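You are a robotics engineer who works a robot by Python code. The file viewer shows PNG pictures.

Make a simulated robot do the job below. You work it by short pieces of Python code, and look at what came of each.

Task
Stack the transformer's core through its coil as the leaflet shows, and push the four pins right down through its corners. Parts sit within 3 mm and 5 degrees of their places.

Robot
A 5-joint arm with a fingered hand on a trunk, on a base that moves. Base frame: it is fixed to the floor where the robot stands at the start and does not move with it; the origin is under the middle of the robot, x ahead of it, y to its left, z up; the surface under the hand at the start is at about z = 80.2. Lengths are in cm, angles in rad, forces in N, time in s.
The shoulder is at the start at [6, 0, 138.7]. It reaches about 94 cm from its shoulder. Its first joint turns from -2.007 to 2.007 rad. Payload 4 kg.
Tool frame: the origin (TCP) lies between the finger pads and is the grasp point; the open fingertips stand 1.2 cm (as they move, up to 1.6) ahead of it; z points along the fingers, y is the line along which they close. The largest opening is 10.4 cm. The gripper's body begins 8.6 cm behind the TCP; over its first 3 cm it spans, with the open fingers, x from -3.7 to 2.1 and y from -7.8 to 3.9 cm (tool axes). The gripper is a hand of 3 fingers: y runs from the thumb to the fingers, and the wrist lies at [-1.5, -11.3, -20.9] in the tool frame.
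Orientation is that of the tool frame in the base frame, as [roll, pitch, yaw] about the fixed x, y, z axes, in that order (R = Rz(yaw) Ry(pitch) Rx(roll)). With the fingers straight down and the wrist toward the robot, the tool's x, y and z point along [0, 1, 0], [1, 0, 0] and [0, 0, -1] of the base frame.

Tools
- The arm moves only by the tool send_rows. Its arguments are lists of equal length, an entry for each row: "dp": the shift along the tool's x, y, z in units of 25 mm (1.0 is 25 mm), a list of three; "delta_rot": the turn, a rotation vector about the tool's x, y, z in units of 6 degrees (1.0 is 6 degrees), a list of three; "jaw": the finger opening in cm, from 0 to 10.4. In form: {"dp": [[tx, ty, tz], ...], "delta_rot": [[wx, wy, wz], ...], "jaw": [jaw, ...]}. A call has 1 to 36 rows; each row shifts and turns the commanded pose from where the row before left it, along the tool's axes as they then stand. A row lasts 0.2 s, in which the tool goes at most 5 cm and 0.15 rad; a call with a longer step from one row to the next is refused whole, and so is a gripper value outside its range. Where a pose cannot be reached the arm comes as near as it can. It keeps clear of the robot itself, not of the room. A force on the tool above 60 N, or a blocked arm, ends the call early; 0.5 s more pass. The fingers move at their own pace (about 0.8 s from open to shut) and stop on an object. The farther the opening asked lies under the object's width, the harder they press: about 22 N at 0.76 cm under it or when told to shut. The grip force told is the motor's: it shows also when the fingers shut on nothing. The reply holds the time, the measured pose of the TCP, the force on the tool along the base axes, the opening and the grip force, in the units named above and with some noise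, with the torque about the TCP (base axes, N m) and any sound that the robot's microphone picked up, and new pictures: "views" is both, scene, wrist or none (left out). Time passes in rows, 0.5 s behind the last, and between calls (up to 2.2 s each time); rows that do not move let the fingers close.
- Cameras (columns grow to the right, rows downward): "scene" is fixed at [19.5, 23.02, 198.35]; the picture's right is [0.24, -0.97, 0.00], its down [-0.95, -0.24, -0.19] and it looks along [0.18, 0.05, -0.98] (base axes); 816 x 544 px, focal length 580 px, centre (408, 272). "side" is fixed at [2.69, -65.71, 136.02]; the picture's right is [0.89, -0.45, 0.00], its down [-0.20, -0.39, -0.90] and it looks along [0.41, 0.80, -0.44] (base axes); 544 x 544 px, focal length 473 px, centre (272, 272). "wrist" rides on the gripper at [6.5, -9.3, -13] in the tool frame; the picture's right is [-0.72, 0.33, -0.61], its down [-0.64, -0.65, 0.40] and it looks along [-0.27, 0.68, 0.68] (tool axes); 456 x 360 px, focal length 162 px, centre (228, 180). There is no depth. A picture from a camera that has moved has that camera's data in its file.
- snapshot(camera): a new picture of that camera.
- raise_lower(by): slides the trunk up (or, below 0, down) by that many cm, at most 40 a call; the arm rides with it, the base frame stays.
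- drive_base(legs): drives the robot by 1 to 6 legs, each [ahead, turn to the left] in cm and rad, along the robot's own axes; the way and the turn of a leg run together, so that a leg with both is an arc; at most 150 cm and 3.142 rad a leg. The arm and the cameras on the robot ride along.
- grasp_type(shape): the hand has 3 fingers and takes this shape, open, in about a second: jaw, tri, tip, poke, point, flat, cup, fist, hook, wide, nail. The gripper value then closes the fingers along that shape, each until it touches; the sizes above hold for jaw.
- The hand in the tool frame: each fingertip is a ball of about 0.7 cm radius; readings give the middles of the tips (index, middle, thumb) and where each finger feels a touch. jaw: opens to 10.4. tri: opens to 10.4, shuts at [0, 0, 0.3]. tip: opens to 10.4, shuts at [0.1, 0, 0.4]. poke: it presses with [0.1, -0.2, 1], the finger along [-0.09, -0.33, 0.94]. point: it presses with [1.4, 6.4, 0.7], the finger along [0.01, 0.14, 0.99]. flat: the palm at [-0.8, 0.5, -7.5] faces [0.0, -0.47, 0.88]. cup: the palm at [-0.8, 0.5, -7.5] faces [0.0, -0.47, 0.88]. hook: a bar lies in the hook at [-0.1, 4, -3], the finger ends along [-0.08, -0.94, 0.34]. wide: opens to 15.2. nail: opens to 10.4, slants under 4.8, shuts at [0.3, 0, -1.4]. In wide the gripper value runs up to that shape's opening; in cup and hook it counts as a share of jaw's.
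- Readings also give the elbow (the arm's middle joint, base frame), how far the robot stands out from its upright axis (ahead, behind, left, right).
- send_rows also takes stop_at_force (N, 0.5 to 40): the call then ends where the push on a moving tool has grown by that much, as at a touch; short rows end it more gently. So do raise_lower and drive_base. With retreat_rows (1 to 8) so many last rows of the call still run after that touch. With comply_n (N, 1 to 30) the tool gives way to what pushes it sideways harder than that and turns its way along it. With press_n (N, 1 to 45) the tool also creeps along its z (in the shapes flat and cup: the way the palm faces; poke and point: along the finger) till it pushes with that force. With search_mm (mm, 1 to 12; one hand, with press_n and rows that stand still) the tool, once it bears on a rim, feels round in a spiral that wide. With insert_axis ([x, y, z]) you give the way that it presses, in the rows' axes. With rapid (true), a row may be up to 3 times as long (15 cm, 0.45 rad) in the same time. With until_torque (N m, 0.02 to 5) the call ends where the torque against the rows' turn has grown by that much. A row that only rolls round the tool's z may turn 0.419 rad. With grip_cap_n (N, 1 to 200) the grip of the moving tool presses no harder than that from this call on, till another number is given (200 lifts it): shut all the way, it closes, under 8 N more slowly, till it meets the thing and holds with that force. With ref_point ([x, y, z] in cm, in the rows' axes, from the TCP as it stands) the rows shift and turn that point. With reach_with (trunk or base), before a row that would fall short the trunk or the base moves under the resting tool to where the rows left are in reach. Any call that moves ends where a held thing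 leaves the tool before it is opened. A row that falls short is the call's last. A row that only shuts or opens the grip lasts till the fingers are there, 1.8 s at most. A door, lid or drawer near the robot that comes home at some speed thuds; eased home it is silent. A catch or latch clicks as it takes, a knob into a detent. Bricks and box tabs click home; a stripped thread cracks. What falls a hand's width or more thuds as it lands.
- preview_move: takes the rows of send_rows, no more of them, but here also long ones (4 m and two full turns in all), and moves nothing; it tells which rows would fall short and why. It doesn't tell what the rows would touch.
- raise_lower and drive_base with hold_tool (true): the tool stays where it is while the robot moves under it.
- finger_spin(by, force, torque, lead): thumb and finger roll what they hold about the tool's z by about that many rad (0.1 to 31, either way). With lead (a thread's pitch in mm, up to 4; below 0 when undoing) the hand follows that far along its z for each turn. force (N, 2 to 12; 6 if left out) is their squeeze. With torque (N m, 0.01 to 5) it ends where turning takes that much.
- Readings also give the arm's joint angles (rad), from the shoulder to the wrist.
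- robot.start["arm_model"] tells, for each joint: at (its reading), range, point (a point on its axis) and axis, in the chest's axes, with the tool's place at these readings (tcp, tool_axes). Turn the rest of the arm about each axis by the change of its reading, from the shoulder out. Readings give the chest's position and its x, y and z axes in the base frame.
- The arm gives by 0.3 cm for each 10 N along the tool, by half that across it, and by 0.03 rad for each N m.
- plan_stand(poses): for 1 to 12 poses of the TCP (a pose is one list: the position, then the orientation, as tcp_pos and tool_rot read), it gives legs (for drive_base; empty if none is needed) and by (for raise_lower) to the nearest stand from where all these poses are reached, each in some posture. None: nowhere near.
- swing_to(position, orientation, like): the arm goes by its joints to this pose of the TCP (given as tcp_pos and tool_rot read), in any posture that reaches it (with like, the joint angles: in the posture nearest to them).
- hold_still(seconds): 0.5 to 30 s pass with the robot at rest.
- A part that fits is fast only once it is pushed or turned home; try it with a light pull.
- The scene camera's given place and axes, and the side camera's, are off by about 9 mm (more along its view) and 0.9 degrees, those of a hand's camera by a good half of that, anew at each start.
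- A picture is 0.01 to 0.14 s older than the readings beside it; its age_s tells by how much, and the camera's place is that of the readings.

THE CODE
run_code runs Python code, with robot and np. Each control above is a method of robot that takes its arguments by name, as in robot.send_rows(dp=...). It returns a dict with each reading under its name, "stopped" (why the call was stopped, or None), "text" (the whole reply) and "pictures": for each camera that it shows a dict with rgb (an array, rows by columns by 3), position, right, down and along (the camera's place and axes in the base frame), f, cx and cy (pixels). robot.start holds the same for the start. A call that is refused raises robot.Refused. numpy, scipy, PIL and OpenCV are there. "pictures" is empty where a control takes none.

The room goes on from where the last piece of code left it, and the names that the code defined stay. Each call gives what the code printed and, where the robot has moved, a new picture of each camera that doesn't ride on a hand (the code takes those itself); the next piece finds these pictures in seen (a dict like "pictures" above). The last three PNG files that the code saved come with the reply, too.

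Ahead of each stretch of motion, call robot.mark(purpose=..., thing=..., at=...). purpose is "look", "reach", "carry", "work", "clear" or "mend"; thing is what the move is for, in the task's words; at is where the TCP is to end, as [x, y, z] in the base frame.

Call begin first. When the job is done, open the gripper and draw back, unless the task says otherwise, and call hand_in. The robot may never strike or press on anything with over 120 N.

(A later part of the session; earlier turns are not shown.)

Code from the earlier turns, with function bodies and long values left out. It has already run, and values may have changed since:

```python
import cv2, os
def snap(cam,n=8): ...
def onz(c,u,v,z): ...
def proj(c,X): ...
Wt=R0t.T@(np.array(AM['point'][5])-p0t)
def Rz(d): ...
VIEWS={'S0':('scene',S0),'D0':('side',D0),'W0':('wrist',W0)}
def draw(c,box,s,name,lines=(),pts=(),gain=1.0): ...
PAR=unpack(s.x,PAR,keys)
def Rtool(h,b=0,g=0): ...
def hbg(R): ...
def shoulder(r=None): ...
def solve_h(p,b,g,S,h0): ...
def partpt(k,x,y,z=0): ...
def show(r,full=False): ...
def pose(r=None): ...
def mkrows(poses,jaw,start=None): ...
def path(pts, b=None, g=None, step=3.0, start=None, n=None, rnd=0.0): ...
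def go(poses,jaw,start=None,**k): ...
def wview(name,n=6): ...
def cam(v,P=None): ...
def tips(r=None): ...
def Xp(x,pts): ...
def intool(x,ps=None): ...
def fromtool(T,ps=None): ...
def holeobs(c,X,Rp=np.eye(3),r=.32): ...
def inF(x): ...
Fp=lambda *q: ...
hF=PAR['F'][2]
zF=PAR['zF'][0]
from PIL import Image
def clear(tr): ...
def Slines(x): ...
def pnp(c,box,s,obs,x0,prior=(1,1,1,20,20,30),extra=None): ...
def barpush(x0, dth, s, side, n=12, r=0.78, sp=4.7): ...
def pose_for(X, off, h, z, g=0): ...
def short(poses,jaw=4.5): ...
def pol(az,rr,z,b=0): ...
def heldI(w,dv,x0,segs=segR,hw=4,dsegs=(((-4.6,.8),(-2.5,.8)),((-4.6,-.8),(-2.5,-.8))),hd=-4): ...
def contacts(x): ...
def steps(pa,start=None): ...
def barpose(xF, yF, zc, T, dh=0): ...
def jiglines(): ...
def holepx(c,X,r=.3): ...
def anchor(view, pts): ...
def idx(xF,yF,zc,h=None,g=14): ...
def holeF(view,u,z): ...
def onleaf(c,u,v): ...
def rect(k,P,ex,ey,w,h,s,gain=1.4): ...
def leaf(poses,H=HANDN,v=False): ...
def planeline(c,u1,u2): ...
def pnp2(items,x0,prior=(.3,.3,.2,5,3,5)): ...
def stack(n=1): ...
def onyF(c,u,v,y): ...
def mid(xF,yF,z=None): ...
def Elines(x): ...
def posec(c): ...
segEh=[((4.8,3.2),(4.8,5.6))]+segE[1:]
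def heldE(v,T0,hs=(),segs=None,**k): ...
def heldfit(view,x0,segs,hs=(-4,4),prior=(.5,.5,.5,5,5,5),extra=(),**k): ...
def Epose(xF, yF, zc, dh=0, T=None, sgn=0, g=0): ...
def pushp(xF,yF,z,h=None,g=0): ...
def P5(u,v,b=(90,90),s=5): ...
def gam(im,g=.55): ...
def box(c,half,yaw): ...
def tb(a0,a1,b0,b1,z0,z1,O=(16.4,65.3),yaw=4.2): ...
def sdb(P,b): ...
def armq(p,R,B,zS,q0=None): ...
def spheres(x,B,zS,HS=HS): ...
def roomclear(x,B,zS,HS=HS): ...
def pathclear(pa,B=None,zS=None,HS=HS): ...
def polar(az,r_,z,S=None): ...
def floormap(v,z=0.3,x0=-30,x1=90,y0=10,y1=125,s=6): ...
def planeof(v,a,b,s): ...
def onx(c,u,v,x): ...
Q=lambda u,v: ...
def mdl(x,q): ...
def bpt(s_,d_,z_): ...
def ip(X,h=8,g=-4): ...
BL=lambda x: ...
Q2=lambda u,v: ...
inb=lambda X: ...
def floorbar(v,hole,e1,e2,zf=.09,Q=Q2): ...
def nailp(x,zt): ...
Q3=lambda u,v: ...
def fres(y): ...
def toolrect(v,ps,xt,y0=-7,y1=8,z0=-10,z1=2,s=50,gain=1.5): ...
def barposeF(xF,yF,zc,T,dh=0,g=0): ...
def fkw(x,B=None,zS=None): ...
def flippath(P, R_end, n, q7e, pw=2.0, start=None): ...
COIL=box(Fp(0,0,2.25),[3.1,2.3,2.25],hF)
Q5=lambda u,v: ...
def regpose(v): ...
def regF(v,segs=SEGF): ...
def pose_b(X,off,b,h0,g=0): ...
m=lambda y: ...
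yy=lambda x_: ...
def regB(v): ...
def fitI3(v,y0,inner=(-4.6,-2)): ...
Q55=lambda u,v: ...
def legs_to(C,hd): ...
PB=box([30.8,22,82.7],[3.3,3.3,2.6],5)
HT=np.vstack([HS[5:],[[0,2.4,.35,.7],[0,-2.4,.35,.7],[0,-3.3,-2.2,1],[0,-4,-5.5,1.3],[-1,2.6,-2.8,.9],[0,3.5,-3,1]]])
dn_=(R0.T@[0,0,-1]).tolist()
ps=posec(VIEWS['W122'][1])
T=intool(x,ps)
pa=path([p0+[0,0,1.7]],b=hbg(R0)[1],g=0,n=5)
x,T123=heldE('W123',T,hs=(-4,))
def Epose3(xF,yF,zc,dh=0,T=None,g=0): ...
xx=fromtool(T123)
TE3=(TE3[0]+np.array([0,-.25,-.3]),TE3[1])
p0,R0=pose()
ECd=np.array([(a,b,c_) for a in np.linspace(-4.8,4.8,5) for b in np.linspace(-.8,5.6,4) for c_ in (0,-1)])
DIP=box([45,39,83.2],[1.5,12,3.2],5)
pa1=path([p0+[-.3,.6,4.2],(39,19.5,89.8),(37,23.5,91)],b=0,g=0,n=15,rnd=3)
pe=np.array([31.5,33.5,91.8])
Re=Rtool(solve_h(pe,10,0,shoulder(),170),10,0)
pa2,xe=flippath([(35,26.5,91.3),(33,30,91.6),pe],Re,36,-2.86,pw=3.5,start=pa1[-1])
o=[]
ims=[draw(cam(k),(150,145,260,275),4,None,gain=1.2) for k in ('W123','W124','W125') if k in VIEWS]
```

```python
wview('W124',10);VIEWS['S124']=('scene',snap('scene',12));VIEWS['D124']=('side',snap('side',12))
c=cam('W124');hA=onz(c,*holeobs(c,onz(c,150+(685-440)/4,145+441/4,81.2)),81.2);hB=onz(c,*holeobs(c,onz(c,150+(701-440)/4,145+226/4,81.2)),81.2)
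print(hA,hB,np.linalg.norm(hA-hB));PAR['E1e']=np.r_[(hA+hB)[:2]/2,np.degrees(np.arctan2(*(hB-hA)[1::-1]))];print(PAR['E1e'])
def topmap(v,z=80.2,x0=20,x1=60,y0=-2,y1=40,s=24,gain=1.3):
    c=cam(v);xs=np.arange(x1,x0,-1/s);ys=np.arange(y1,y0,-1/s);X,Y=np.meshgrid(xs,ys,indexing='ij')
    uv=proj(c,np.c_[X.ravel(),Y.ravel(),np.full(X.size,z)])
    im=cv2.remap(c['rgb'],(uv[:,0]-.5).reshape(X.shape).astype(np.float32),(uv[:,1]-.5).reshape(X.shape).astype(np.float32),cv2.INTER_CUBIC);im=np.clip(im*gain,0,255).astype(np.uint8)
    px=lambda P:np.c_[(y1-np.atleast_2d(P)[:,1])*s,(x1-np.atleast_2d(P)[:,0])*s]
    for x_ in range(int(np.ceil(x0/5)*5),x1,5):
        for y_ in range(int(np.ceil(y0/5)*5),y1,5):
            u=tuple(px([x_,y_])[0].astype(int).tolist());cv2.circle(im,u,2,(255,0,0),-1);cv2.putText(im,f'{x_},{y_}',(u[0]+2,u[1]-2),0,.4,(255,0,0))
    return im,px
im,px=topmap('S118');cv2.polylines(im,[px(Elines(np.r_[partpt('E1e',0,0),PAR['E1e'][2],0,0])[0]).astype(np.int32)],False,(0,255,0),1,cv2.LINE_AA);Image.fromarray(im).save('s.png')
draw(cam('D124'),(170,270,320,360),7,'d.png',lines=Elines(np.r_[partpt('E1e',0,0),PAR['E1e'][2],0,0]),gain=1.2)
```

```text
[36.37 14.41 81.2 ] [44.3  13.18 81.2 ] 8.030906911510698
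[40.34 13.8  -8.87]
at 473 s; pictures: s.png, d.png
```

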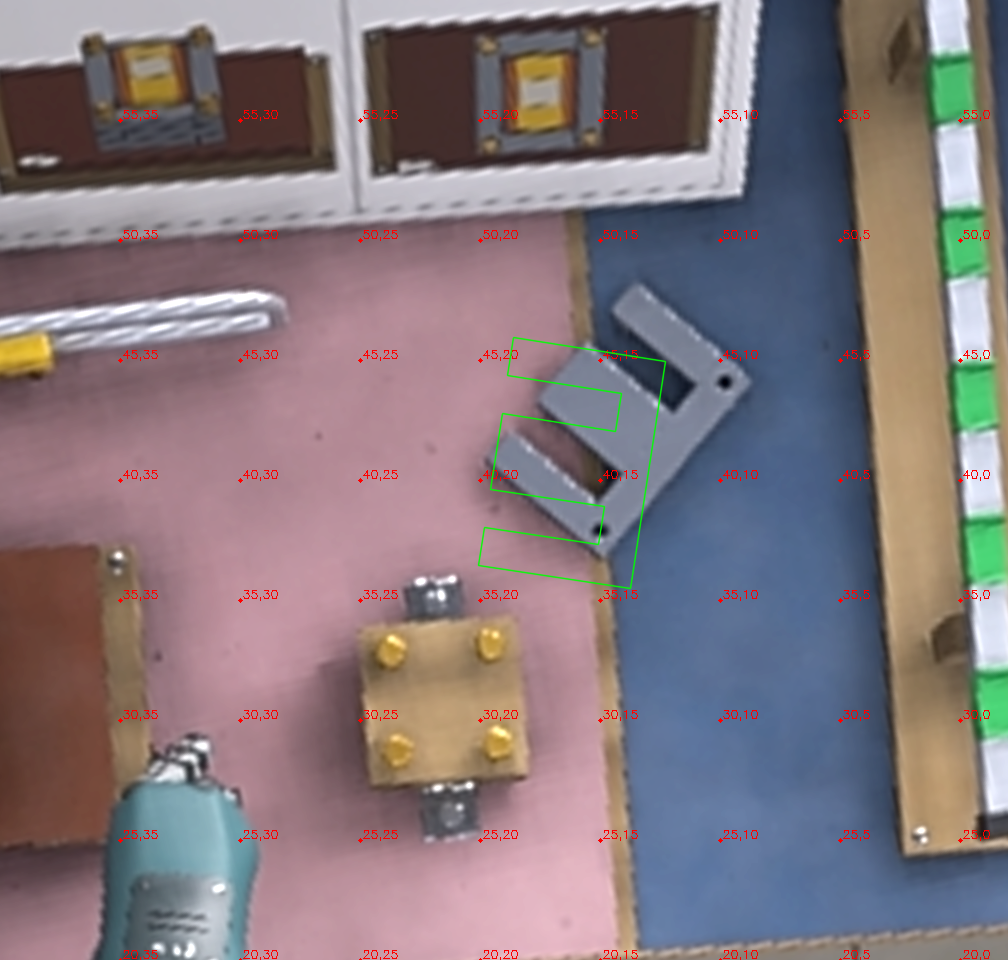

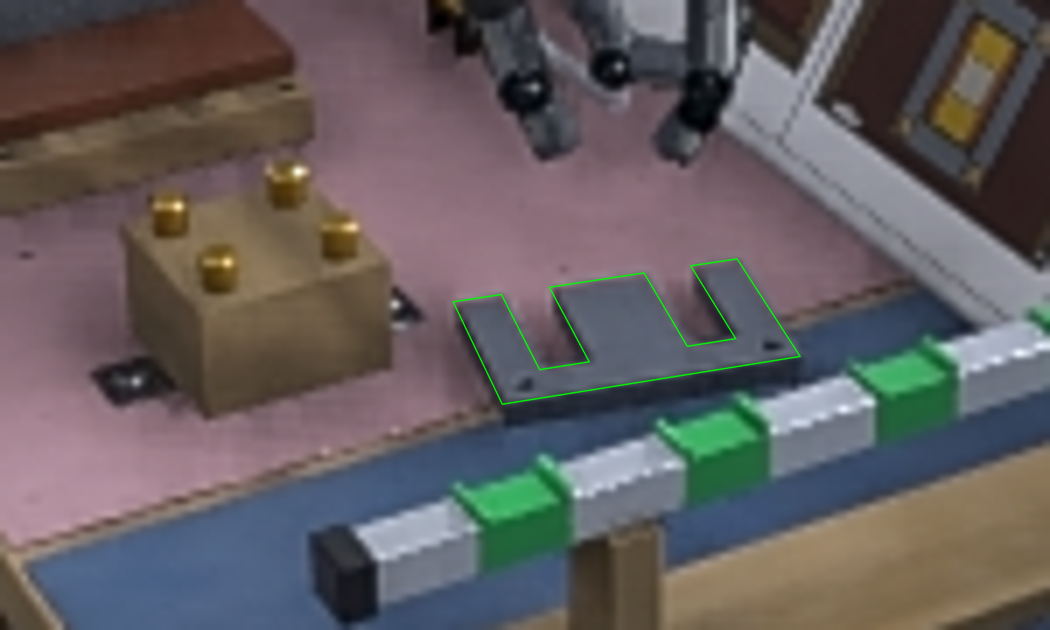

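```python
import inspect
names=[n for n,v in globals().items() if callable(v) and getattr(v,'__module__',None) in (None,'__main__',__name__) and not n.startswith('_')]
from PIL import Image
print(type(VIEWS['S124']), VIEWS['S124'].keys() if isinstance(VIEWS['S124'],dict) else '')
for k in ['S124','D124','W124']:
    c=cam(k)
    print(k,{a:(np.round(b,3) if a!='rgb' else b.shape) for a,b in c.items() if a in('position','right','down','along','f','cx','cy','rgb')})
c=cam('S124'); draw(c,(0,0,816,544),1.5,'a.png')
c=cam('D124'); draw(c,(0,0,544,544),2,'b.png')
c=cam('W124'); draw(c,(0,0,456,360),2,'c.png')
```

```text
<class 'tuple'> 
S124 {'position': array([ 19.96,  22.99, 197.94]), 'right': array([ 0.23, -0.97,  0.  ]), 'down': array([-0.96, -0.22, -0.18]), 'along': array([ 0.18,  0.04, -0.98]), 'f': np.float64(580.3), 'cx': np.float64(408.0), 'cy': np.float64(272.0), 'rgb': (544, 816, 3)}
D124 {'position': array([  2.59, -65.9 , 135.57]), 'right': array([ 0.9 , -0.45,  0.01]), 'down': array([-0.19, -0.39, -0.9 ]), 'along': array([ 0.41,  0.81, -0.43]), 'f': np.float64(473.0), 'cx': np.float64(272.0), 'cy': np.float64(272.0), 'rgb': (544, 544, 3)}
W124 {'position': array([ 33.79,  24.52, 102.65]), 'right': array([-0.11, -0.86,  0.49]), 'down': array([-0.85, -0.17, -0.49]), 'along': array([ 0.51, -0.48, -0.72]), 'f': np.float64(161.7), 'cx': np.float64(228.0), 'cy': np.float64(180.0), 'rgb': (360, 456, 3)}
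at 473 s; pictures: a.png, b.png, c.png
```

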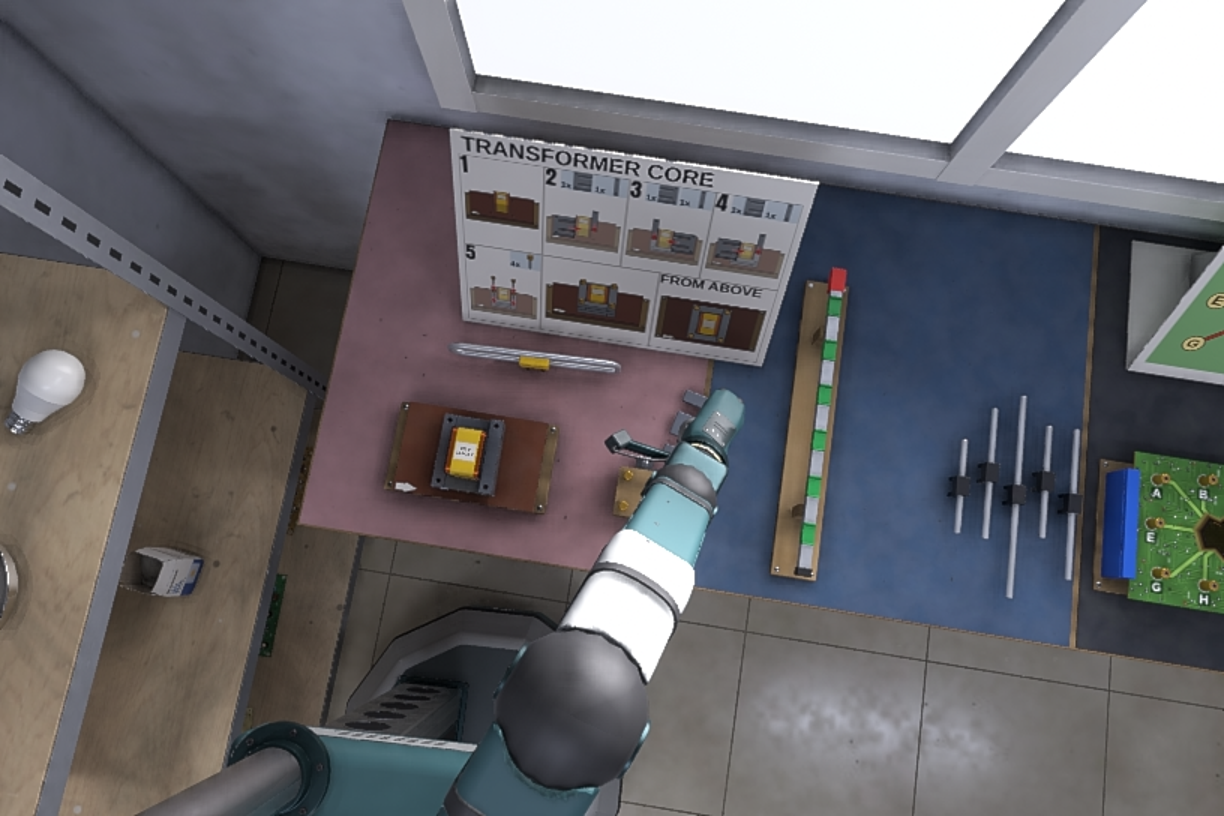

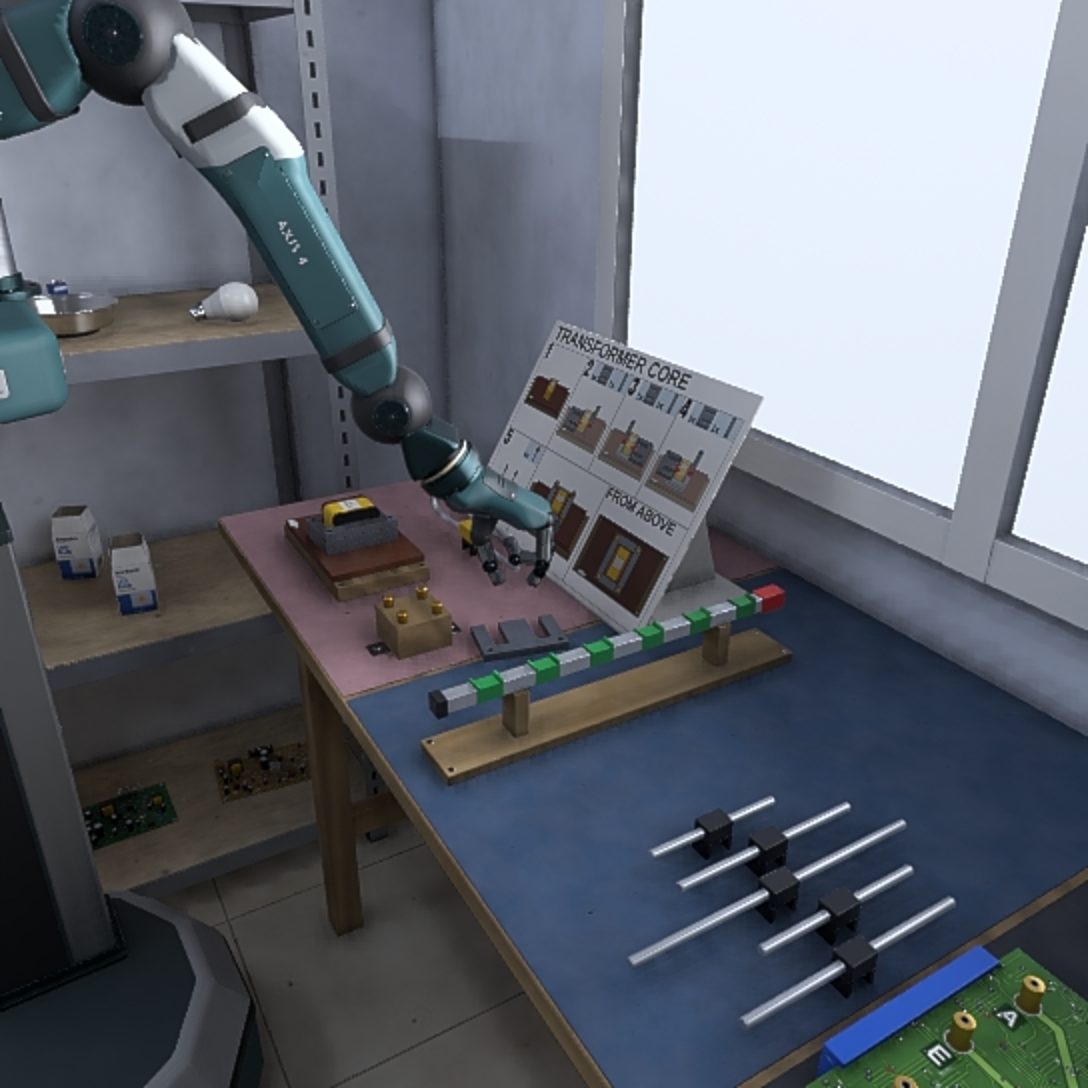

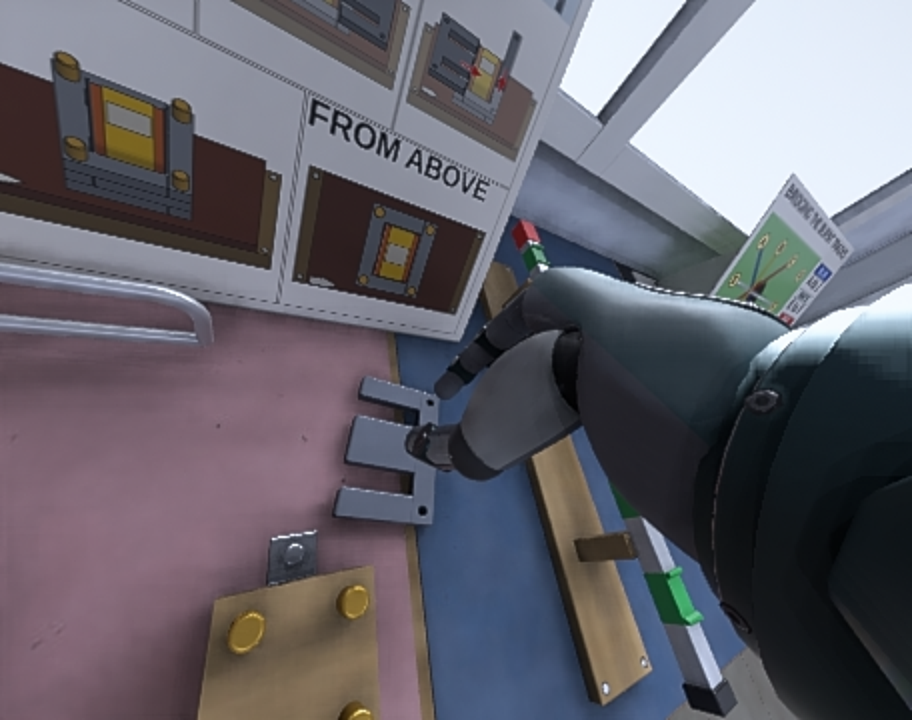

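```python
w=cam('W124'); d=cam('D124')
EP=np.array([(-4.8,-.8),(4.8,-.8),(4.8,5.6),(3.2,5.6),(3.2,.8),(1.6,.8),(1.6,5.6),(-1.6,5.6),(-1.6,.8),(-3.2,.8),(-3.2,5.6),(-4.8,5.6)])
def Epoly(x,z=81.2):
    t=np.radians(x[2]);Rm=np.array([[np.cos(t),-np.sin(t)],[np.sin(t),np.cos(t)]])
    P=EP@Rm.T+x[:2];return np.c_[P,np.full(len(P),z)]
def loop(P): return [(P[i],P[(i+1)%len(P)]) for i in range(len(P))]
print(Elines(PAR['E1e'])[:2])
draw(w,(90,150,290,360),5,'a.png',lines=loop(Epoly(PAR['E1e'])))
draw(d,(160,270,410,400),5,'b.png',lines=loop(Epoly(PAR['E1e'])))
for nm,u,v,z in [('br far right',158.5,265.5,80.4),('br far left',135,268.5,80.4),('blk top far right',186.5,283.5,84.2),('blk top far left',108,299.5,84.2),('leaflet right',230,170,80.3),('leaflet mid',139,152,80.3),('board near-left',302,352,81.4),('board left',266,225,81.4),('dip',104,172,84)]:
    print(nm,onz(w,u,v,z))
print(PB)
```

```text
Traceback (most recent call last):
  File "code239", line 7, in <module>
    print(Elines(PAR['E1e'])[:2])
          ~~~~~~^^^^^^^^^^^^
  File "code141", line 8, in Elines
    def Elines(x): P=Epoly();P=np.vstack([P,P[:1]]);return [Xp(x,np.c_[P,np.zeros(len(P))])]
                     ~~~~~^^
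TypeError: Epoly() missing 1 required positional argument: 'x'
at 473 s; pictures: none, as the robot has not moved
```

```python
def Epoly(): return EP.copy()
def Ew(x,z=81.2):
    t=np.radians(x[2]);Rm=np.array([[np.cos(t),-np.sin(t)],[np.sin(t),np.cos(t)]])
    P=EP@Rm.T+x[:2];P=np.vstack([P,P[:1]]);return np.c_[P,np.full(len(P),z)]
import types
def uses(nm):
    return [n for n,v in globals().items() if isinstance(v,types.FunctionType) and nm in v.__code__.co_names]
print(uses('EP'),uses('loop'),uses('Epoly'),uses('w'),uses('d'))
draw(w,(90,150,290,360),5,'a.png',lines=[Ew(PAR['E1e'])])
draw(d,(160,270,410,400),5,'b.png',lines=[Ew(PAR['E1e'])])
for nm,u,v,z in [('br far right',158.5,265.5,80.4),('br far left',135,268.5,80.4),('blk top far right',186.5,283.5,84.2),('blk top far left',108,299.5,84.2),('leaflet right',230,170,80.3),('leaflet mid',139,152,80.3),('board near-left',302,352,81.4),('board left',266,225,81.4),('dip',104,172,84)]:
    print(nm,onz(w,u,v,z))
print(PB)
```

```text
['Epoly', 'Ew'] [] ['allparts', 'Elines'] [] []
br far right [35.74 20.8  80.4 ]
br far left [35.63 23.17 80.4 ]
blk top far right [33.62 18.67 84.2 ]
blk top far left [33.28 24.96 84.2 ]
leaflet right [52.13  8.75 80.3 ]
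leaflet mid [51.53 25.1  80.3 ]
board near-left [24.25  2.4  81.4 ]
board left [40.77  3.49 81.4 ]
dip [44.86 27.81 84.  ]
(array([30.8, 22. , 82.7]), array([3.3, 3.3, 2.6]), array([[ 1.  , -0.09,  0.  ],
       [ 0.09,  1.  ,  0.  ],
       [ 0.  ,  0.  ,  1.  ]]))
at 473 s; pictures: a.png, b.png
```

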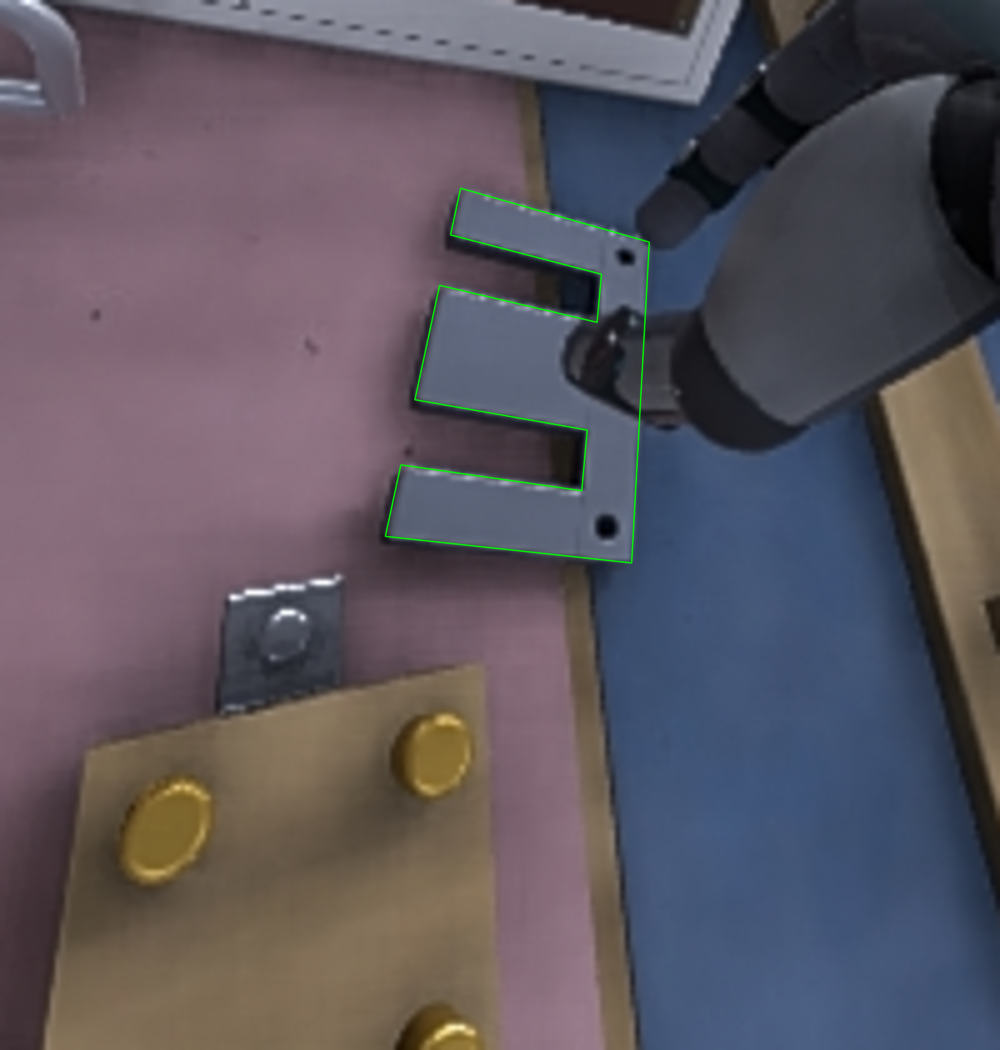

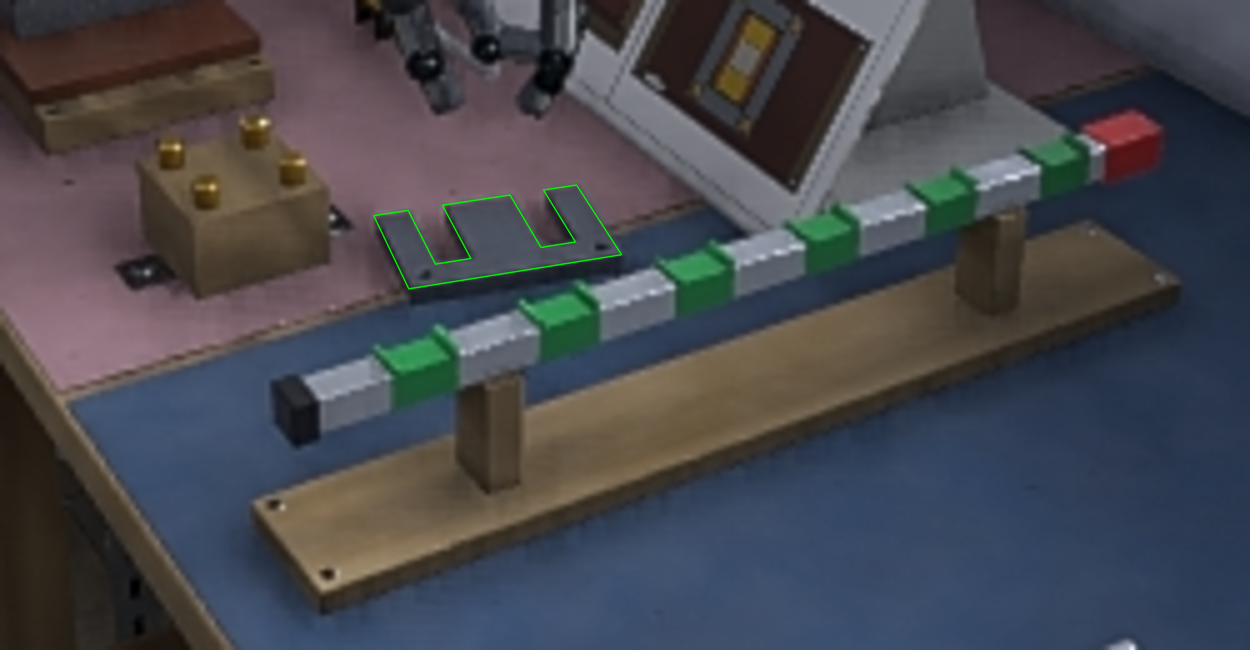

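```python
from scipy.interpolate import CubicSpline
EB=np.array([(0,0,4.8,.8),(-4,3.2,.8,2.4),(4,3.2,.8,2.4),(0,3.2,1.6,2.4)])  # boxes cx,cy,hx,hy
CG=np.array([0,2.15])
def rot2(th,v):
    c,s=np.cos(th),np.sin(th);return np.stack([c*v[...,0]-s*v[...,1],s*v[...,0]+c*v[...,1]],-1)
def pushsim(G0,th0,Fp_,c,mu,rf=0.72):
    # G0 (N,2) CoG, th0 (N), Fp_ (N,T,2) finger path
    G=G0.copy();th=th0.copy();N,T,_=Fp_.shape;Gs=np.zeros((N,T,2));ths=np.zeros((N,T));Gs[:,0]=G;ths[:,0]=th
    for t in range(1,T):
        f=Fp_[:,t];df=f-Fp_[:,t-1];Gp=G.copy();thp=th.copy()
        for it in range(2):
          for b in EB:
            q=rot2(-th,f-G)+CG
            cl=np.stack([np.clip(q[:,0],b[0]-b[2],b[0]+b[2]),np.clip(q[:,1],b[1]-b[3],b[1]+b[3])],-1)
            dv=cl-q;ds=np.linalg.norm(dv,axis=1)+1e-9;pen=rf-ds;m=pen>1e-5
            if not m.any(): continue
            n=dv/ds[:,None];tt=np.stack([-n[:,1],n[:,0]],-1);r=cl-CG
            rp=np.stack([-r[:,1],r[:,0]],-1)
            moved=rot2(-th,G-Gp)+(th-thp)[:,None]*rp
            vt=((rot2(-th,df)-moved)*tt).sum(1)
            a=(rp*n).sum(1)/c;bb=(rp*tt).sum(1)/c
            Knn=1+a*a;Ktt=1+bb*bb;Knt=a*bb;det=Knn*Ktt-Knt**2
            fn=(Ktt*pen-Knt*vt)/det;ft=(Knn*vt-Knt*pen)/det
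            sl=np.abs(ft)>mu*fn;sg=np.sign(ft)
            fn2=pen/np.maximum(Knn+sg*mu*Knt,0.3);fn=np.where(sl,fn2,fn);ft=np.where(sl,sg*mu*fn2,ft)
            fn=np.where(m,fn,0);ft=np.where(m,ft,0)
            Fv=fn[:,None]*n+ft[:,None]*tt
            G=G+rot2(th,Fv);th=th+(rp*Fv).sum(1)/c**2
        Gs[:,t]=G;ths[:,t]=th
    return Gs,ths
EO=np.array([(-4.8,-.8),(-2.4,-.8),(0,-.8),(2.4,-.8),(4.8,-.8),(4.8,1.3),(4.8,3.5),(4.8,5.6),(2.4,5.6),(0,5.6),(-2.4,5.6),(-4.8,5.6),(-4.8,3.5),(-4.8,1.3)])-CG
def sdr(P,c,h,a):
    q=np.abs(rot2(-np.radians(a),P-np.array(c)))-np.array(h);return np.linalg.norm(np.maximum(q,0),axis=-1)+np.minimum(q.max(-1),0)
def obst(P):
    d1=sdr(P,(30.6,21.8),(3.3,3.3),4);d2=sdr(P,(34.7,21.95),(1.1,1.25),4)
    d3=51.3-0.05*(P[...,1]-9)-P[...,0];d4=P[...,1]-(2.5+0.08*(P[...,0]-25));d5=sdr(P,(45.5,42),(1.3,14.7),0);d6=P[...,0]-22.5
    return np.minimum.reduce([d1,d2,d3,d4,d5,d6])
def cog(x): return x[:2]+rot2(np.radians(x[2]),CG)
def part2(x,q): return x[:2]+rot2(np.radians(x[2]),np.array(q,float))
def fpath(p0,ang,L,T):
    # heading profile ang (N,K) piecewise linear over arc length L (N)
    N,K=ang.shape;s=(np.arange(T-1)+.5)/(T-1)*(K-1);i=np.minimum(s.astype(int),K-2);fr=s-i
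    a=ang[:,i]*(1-fr)+ang[:,i+1]*fr;st=np.stack([np.cos(a),np.sin(a)],-1)*(L/(T-1))[:,None,None]
    return p0[:,None]+np.concatenate([np.zeros((N,1,2)),np.cumsum(st,1)],1)
def evalp(x0,p0,ang,L,ens,T=120):
    N=len(L);M=len(ens);Fq=fpath(p0,ang,L,T);Fe=np.repeat(Fq,M,0)
    c=np.tile([e[0] for e in ens],N);mu=np.tile([e[1] for e in ens],N)
    Gs,ths=pushsim(np.tile(cog(x0),(N*M,1)),np.full(N*M,np.radians(x0[2])),Fe,c,mu)
    P=Gs[:,4::4,None]+rot2(ths[:,4::4,None],EO[None,None])
    cl=obst(P);return Fq,Gs.reshape(N,M,T,2),np.degrees(ths).reshape(N,M,T),cl.min(2).reshape(N,M,-1)
def needyaw(G): return 184.2-16.0+np.degrees(np.arctan2(G[...,1]-33.7,G[...,0]+19.5))
def cem(x0,q0,ang0,L0,ens,sgn=1,its=25,N=120,sa=0.35,seed=0,T=110,fixp=None):
    rg=np.random.default_rng(seed);mu_=np.r_[ang0,L0];sd=np.r_[np.full(len(ang0),sa),L0*0.15];p=part2(x0,q0) if fixp is None else fixp
    best=None
    for k in range(its):
        Z=mu_+sd*rg.standard_normal((N,len(mu_)));Z[0]=mu_
        if best is not None: Z[1]=best[1]
        Fq,Gs,th,cl=evalp(x0,np.tile(p,(N,1)),Z[:,:-1],np.abs(Z[:,-1]),ens,T)
        e=th[:,:,-1]-(needyaw(Gs[:,:,-1])-(0 if sgn>0 else 360))
        lim=np.minimum(1.6,0.8+0.15*np.arange(cl.shape[2]))
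        cost=(e**2).mean(1)**.5/10+(np.maximum(lim-cl,0)**2).max(2).mean(1)*8+np.abs(Z[:,-1])*0.05+(np.diff(Z[:,:-1],2,axis=1)**2).sum(1)*0.15+np.maximum(1.6-obst(Fq).min(1),0)*3
        o=np.argsort(cost);el=Z[o[:N//7]];mu_=el.mean(0);sd=0.6*sd+0.4*el.std(0)*1.15
        if best is None or cost[o[0]]<=best[0]: best=(cost[o[0]],Z[o[0]].copy(),e[o[0]],cl[o[0]].min(1),Gs[o[0],:,-1])
    return best
import time
ens=[(3.2,1.0),(3.7,0.7),(3.7,1.3),(4.3,1.0)]
x0=PAR['E1e'].astype(float)
t0=time.time()
res={}
res['slot']=cem(x0,(-2.4,4.8),np.radians(np.linspace(235,235+150,7)),21,ens,its=20)
print(time.time()-t0,res['slot'][0],np.degrees(res['slot'][1][:-1]),res['slot'][1][-1],*res['slot'][2:])
```

```text
5.6727283000946045 3.0512394318646106 [220.85 232.98 259.69 336.44 383.99 405.06 408.17] 24.741370298776207 [ 14.64  -2.74  -2.27 -26.21] [0.88 0.88 0.9  0.91] [[43.87 14.1 ]
 [43.96 14.79]
 [43.96 14.78]
 [44.4  15.63]]
at 473 s; pictures: none, as the robot has not moved
```

```python
import cv2
def plotpush(x0,p0,Z,ens,name,T=110,sc=30):
    Fq,Gs,th,cl=evalp(x0,p0[None],Z[None,:-1],np.abs(Z[-1:]),ens,T)
    X,Y=np.meshgrid(np.arange(55,25,-1/sc),np.arange(30,0,-1/sc),indexing='ij')
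    im=np.where(obst(np.stack([X,Y],-1))[...,None]<0,120,255).astype(np.uint8).repeat(3,2).copy()
    px_=lambda P:np.stack([(30-P[...,1])*sc,(55-P[...,0])*sc],-1).astype(np.int32)
    for t in list(range(0,T,T//6))+[T-1]:
        P=Gs[0,1,t]+rot2(np.radians(th[0,1,t]),EP-CG);col=(int(255*t/T),80,int(255-255*t/T))
        cv2.polylines(im,[px_(P)],True,col,2 if t in(0,T-1) else 1);cv2.circle(im,tuple(int(a) for a in px_(Fq[0,t])),int(.7*sc),col,2)
    cv2.polylines(im,[px_(Fq[0])],False,(0,160,0),2)
    Image.fromarray(im).save(name);return Fq[0],Gs[0],th[0]
res['slot']=cem(x0,(-2.4,4.8),res['slot'][1][:-1],24,ens,its=30,sa=0.2)
res['tip']=cem(x0,(-4.1,6.5),np.radians(np.linspace(245,245+150,7)),22,ens,its=30)
res['back']=cem(x0,(4.2,-1.7),np.radians(np.linspace(45,45+150,7)),22,ens,its=30)
res['slotcw']=cem(x0,(2.4,4.8),np.radians(np.linspace(-55,-55-190,7)),27,ens,sgn=-1,its=30)
res['tipcw']=cem(x0,(4.1,6.5),np.radians(np.linspace(-65,-65-190,7)),27,ens,sgn=-1,its=30)
for k,b in res.items(): print(k,round(b[0],2),np.degrees(b[1][:-1]).round(),b[1][-1].round(1),b[2],b[3],b[4].mean(0))
_=plotpush(x0,part2(x0,(-2.4,4.8)),res['slot'][1],ens,'a.png')
_=plotpush(x0,part2(x0,(-4.1,6.5)),res['tip'][1],ens,'b.png')
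```

```text
slot 3.02 [219. 234. 261. 336. 385. 404. 413.] 24.9 [ 16.17  -1.39  -0.95 -25.23] [0.85 0.86 0.87 0.89] [44.05 14.87]
tip 3.88 [253. 230. 262. 291. 319. 348. 372.] 21.0 [ -5.01 -15.44  -7.38 -27.12] [1.36 1.36 1.36 1.3 ] [43.68 11.97]
back 8.75 [ 42.  72.  88.  82. 154. 212. 245.] 22.9 [-75.05 -77.44 -66.48 -67.68] [1.05 0.98 1.03 0.98] [40.86 16.43]
slotcw 6.4 [ -12.  -65. -106. -159. -201. -229. -268.] 24.1 [26.5  49.35 47.53 71.42] [1.48 1.56 1.52 1.56] [37.81 15.13]
tipcw 2.48 [ -62.  -93. -132. -164. -183. -198. -220.] 29.2 [-9.85 -0.47 -0.38 17.45] [1.23 1.24 1.25 1.27] [30.4  11.75]
at 473 s; pictures: a.png, b.png
```

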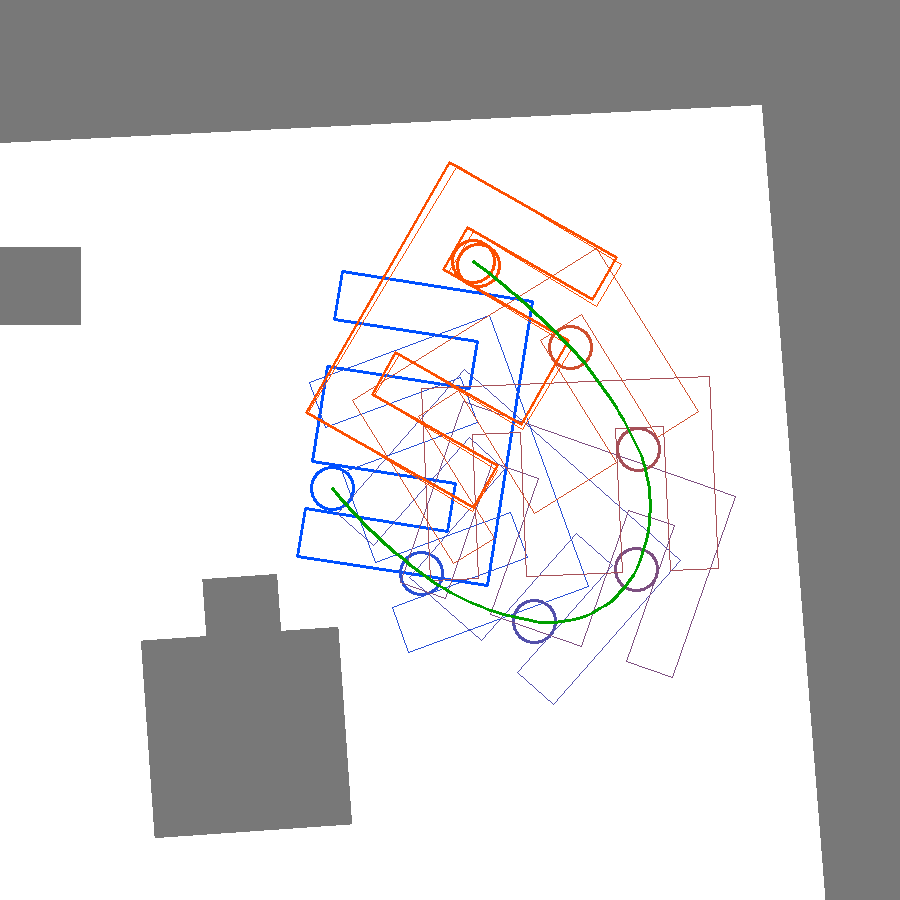

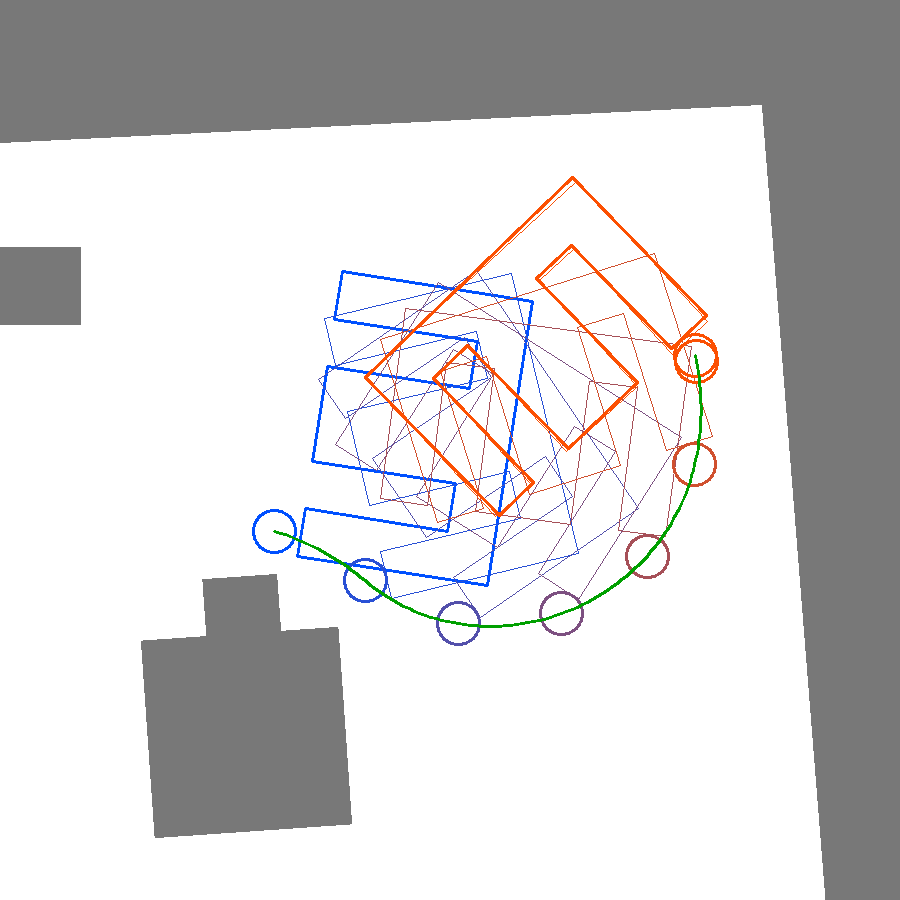

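```python
robot.mark(purpose='mend',thing='last E plate: turn it on the table so that its legs point to the coil',at=[38.7,18.9,81.55])
r=show(robot.grasp_type(shape='poke'),full=True)
print(r['text'])
p,R=pose(r);print(p,hbg(R));print(tips(r))
print(Rtool(0,0,-10))
VIEWS['D125']=VIEWS['D124']
dd=snap('side');print(type(dd))
```

```text
time: 475.0
tcp_pos: [40.58, 16.67, 88.21]
tool_rot: [3.138, -0.153, 1.057]
wrist_force: [-0.6, -0.4, 0.7]
wrist_torque: [0.0, 0.03, -0.01]
opening: 0.0
grasp_force: 0.1
shape: poke
fingertips: [[0.21, 0.66, 0.53], [-0.92, -0.3, -4.09], [1.19, 0.17, -3.7]]
joint angles: [-1.131, 1.093, 0.0, 1.609, 0.0, -0.223, 0.25]
elbow: [10.94, 23.72, 139.2]
trunk travel left (down, up): [-78.1, 20.9]
robot x, y, heading: [-19.94, 39.82, -1.443]
stands out: [35.8, 28.6, 61.1, 32.6]
chest position: [-20.3, 39.62, 126.8]
chest axes: [[0.1262, -0.992, 0.0], [0.992, 0.1262, -0.0003], [0.0003, 0.0, 1.0]]
time: 475.0
tcp_pos: [40.58, 16.67, 88.21]
tool_rot: [3.138, -0.153, 1.057]
wrist_force: [-0.6, -0.4, 0.7]
wrist_torque: [0.0, 0.03, -0.01]
opening: 0.0
grasp_force: 0.1
shape: poke
fingertips: [[0.21, 0.66, 0.53], [-0.92, -0.3, -4.09], [1.19, 0.17, -3.7]]
joint angles: [-1.131, 1.093, 0.0, 1.609, 0.0, -0.223, 0.25]
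elbow: [10.94, 23.72, 139.2]
trunk travel left (down, up): [-78.1, 20.9]
robot x, y, heading: [-19.94, 39.82, -1.443]
stands out: [35.8, 28.6, 61.1, 32.6]
chest position: [-20.3, 39.62, 126.8]
chest axes: [[0.1262, -0.992, 0.0], [0.992, 0.1262, -0.0003], [0.0003, 0.0, 1.0]]
[40.58 16.67 88.21] [-29.47   8.77  -0.2 ]
[[41.3  16.6  87.72]
 [39.55 15.49 92.11]
 [41.02 17.13 92.05]]
[[ 0.    0.98  0.17]
 [ 1.    0.    0.  ]
 [ 0.    0.17 -0.98]]
<class 'dict'>
at 475 s; pictures: scene, side
```

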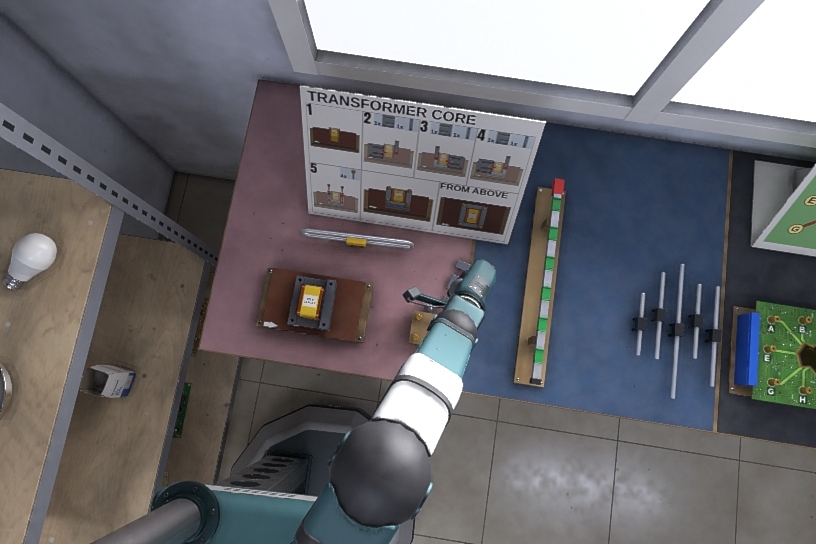

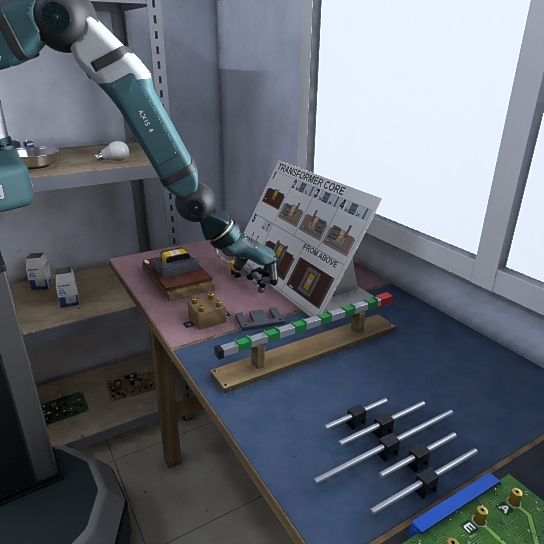

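```python
def grab(n,which='WSD'):
    out=[]
    for ch,cn in (('W','wrist'),('S','scene'),('D','side')):
        if ch in which:
            if ch=='W': wview('W%d'%n)
            else: VIEWS[ch+str(n)]=(cn,snap(cn))+tuple(VIEWS[ch+'124'][2:])
print([type(a) for a in VIEWS['S124']],[type(a) for a in VIEWS['W124']],VIEWS['S124'][0] if isinstance(VIEWS['S124'][0],str) else '')
r=robot.snapshot(camera='side');print(r.keys()); print(r.get('fingertips'))
```

```text
[<class 'str'>, <class 'dict'>] [<class 'str'>, <class 'dict'>] scene
dict_keys(['stopped', 'text', 'taken', 'pictures'])
None
at 475 s; pictures: none, as the robot has not moved
```

```python
def grab(n,which='WSD'):
    for ch,cn in (('W','wrist'),('S','scene'),('D','side')):
        if ch in which:
            if ch=='W': wview('W%d'%n)
            else: VIEWS[ch+str(n)]=(cn,snap(cn))
grab(125)
d=cam('D125');w=cam('W125')
p,R=posec(w) if False else pose()
bl=p+R@np.array([0.16,0.03,0.34]);bl2=p+R@np.array([0.21,0.66,0.53])
draw(d,(200,220,310,340),9,'a.png',pts=[bl,bl2],gain=1.5)
draw(w,(140,110,340,290),5,'b.png',pts=[bl,bl2],gain=1.5)
```

```text
at 475 s; pictures: a.png, b.png
```

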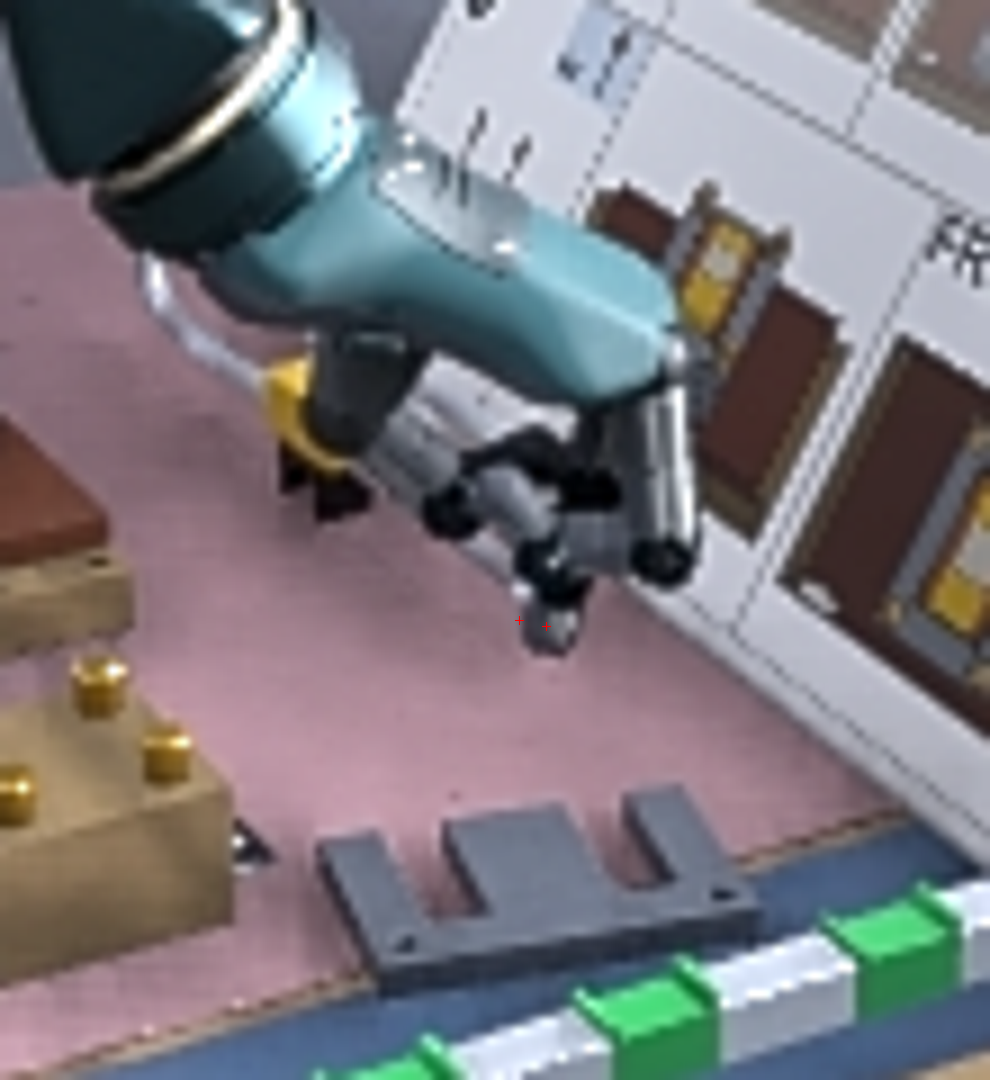

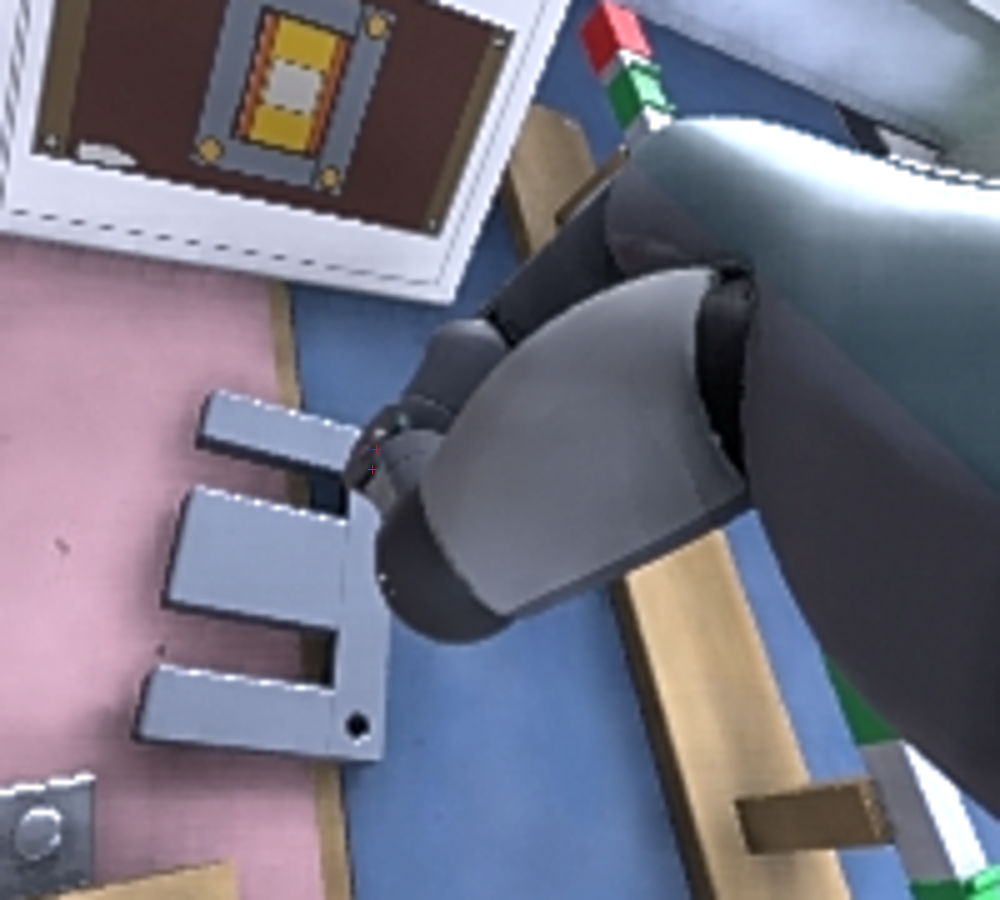

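```python
def ray(c,u,v):
    a=c['along']+c['right']*(u-c['cx'])/c['f']+c['down']*(v-c['cy'])/c['f'];return c['position'],a/np.linalg.norm(a)
def tri(obs):
    A=np.zeros((3,3));b=np.zeros(3)
    for c,u,v in obs:
        o,a=ray(c,u,v);M=np.eye(3)-np.outer(a,a);A+=M;b+=M@o
    X=np.linalg.solve(A,b);return X,[np.linalg.norm(np.cross(X-ray(c,u,v)[0],ray(c,u,v)[1])) for c,u,v in obs]
X,e=tri([(d,250,276.5),(w,232,222)]);print(X,e,R.T@(X-p))
X,e=tri([(d,240,264),(w,262,188)]);print(X,e,R.T@(X-p))
TIPB=np.array([0.21,0.66,0.53])
HP=np.array([[1.3,-2.0,-2.4,1.1],[1.0,-3.6,-5.2,1.6],[0.3,-4.2,-7.5,2.2],[-1,2.6,-2.8,.9],[-1,0.3,-2.6,.9],[-0.8,3.5,-7.5,3],[-0.8,-1,-10,3.4],[-1.2,-6,-14,4.2],[6.5,-9.3,-13,2.6]])
def pokepose(X,b=0,g=0):
    S=shoulder();h=np.degrees(np.arctan2(X[1]-S[1],X[0]-S[0]))
    for i in range(3):
        Rm=Rtool(h,b,g);pp=np.array(X)-Rm@TIPB;h=solve_h(pp,b,g,S,h)
    Rm=Rtool(h,b,g);return np.array(X)-Rm@TIPB,Rm
def hclear(x,H=HP):
    P=x[0]+H[:,:3]@x[1].T
    q=np.stack([sdr(P[:,:2],(30.6,21.8),(3.3,3.3),4),P[:,2]-84.2],-1);db=np.linalg.norm(np.maximum(q,0),axis=1)+np.minimum(q.max(1),0)
    dp=np.min([np.hypot(np.maximum(np.linalg.norm(P[:,:2]-np.array(c),axis=1)-.6,0),np.maximum(P[:,2]-85.2,0)) for c in [(28.6,23.8),(29,19.8),(32.6,24.2),(32.9,20.2)]],0)
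    return np.minimum(db,dp)-H[:,3]
Fq,Gs,th=plotpush(x0,part2(x0,(-2.4,4.8)),res['slot'][1],ens,'a.png')
for g in (0,8):
    print(g,np.min([hclear(pokepose([*f,81.1],0,g)) for f in Fq[::3]],0))
print(pokepose([*Fq[0],81.1]),hbg(pokepose([*Fq[0],81.1])[1]))
```

```text
[38.29 16.73 91.16] [np.float64(0.593116847785221), np.float64(0.5931168477852021)] [-0.61 -2.02 -3.09]
[37.73 17.25 95.06] [np.float64(1.0700152831907972), np.float64(1.0700152831907865)] [ 0.16 -2.74 -6.92]
0 [-0.73  0.04  1.73  4.48  2.38  4.87  3.85  6.25  6.83]
8 [-0.42  0.77  2.45  4.88  2.78  5.42  4.64  7.07  8.09]
(array([38.01, 18.89, 81.63]), array([[ 0.27,  0.96,  0.  ],
       [ 0.96, -0.27,  0.  ],
       [ 0.  ,  0.  , -1.  ]])) [-15.86   0.    -0.  ]
at 475 s; pictures: a.png
```

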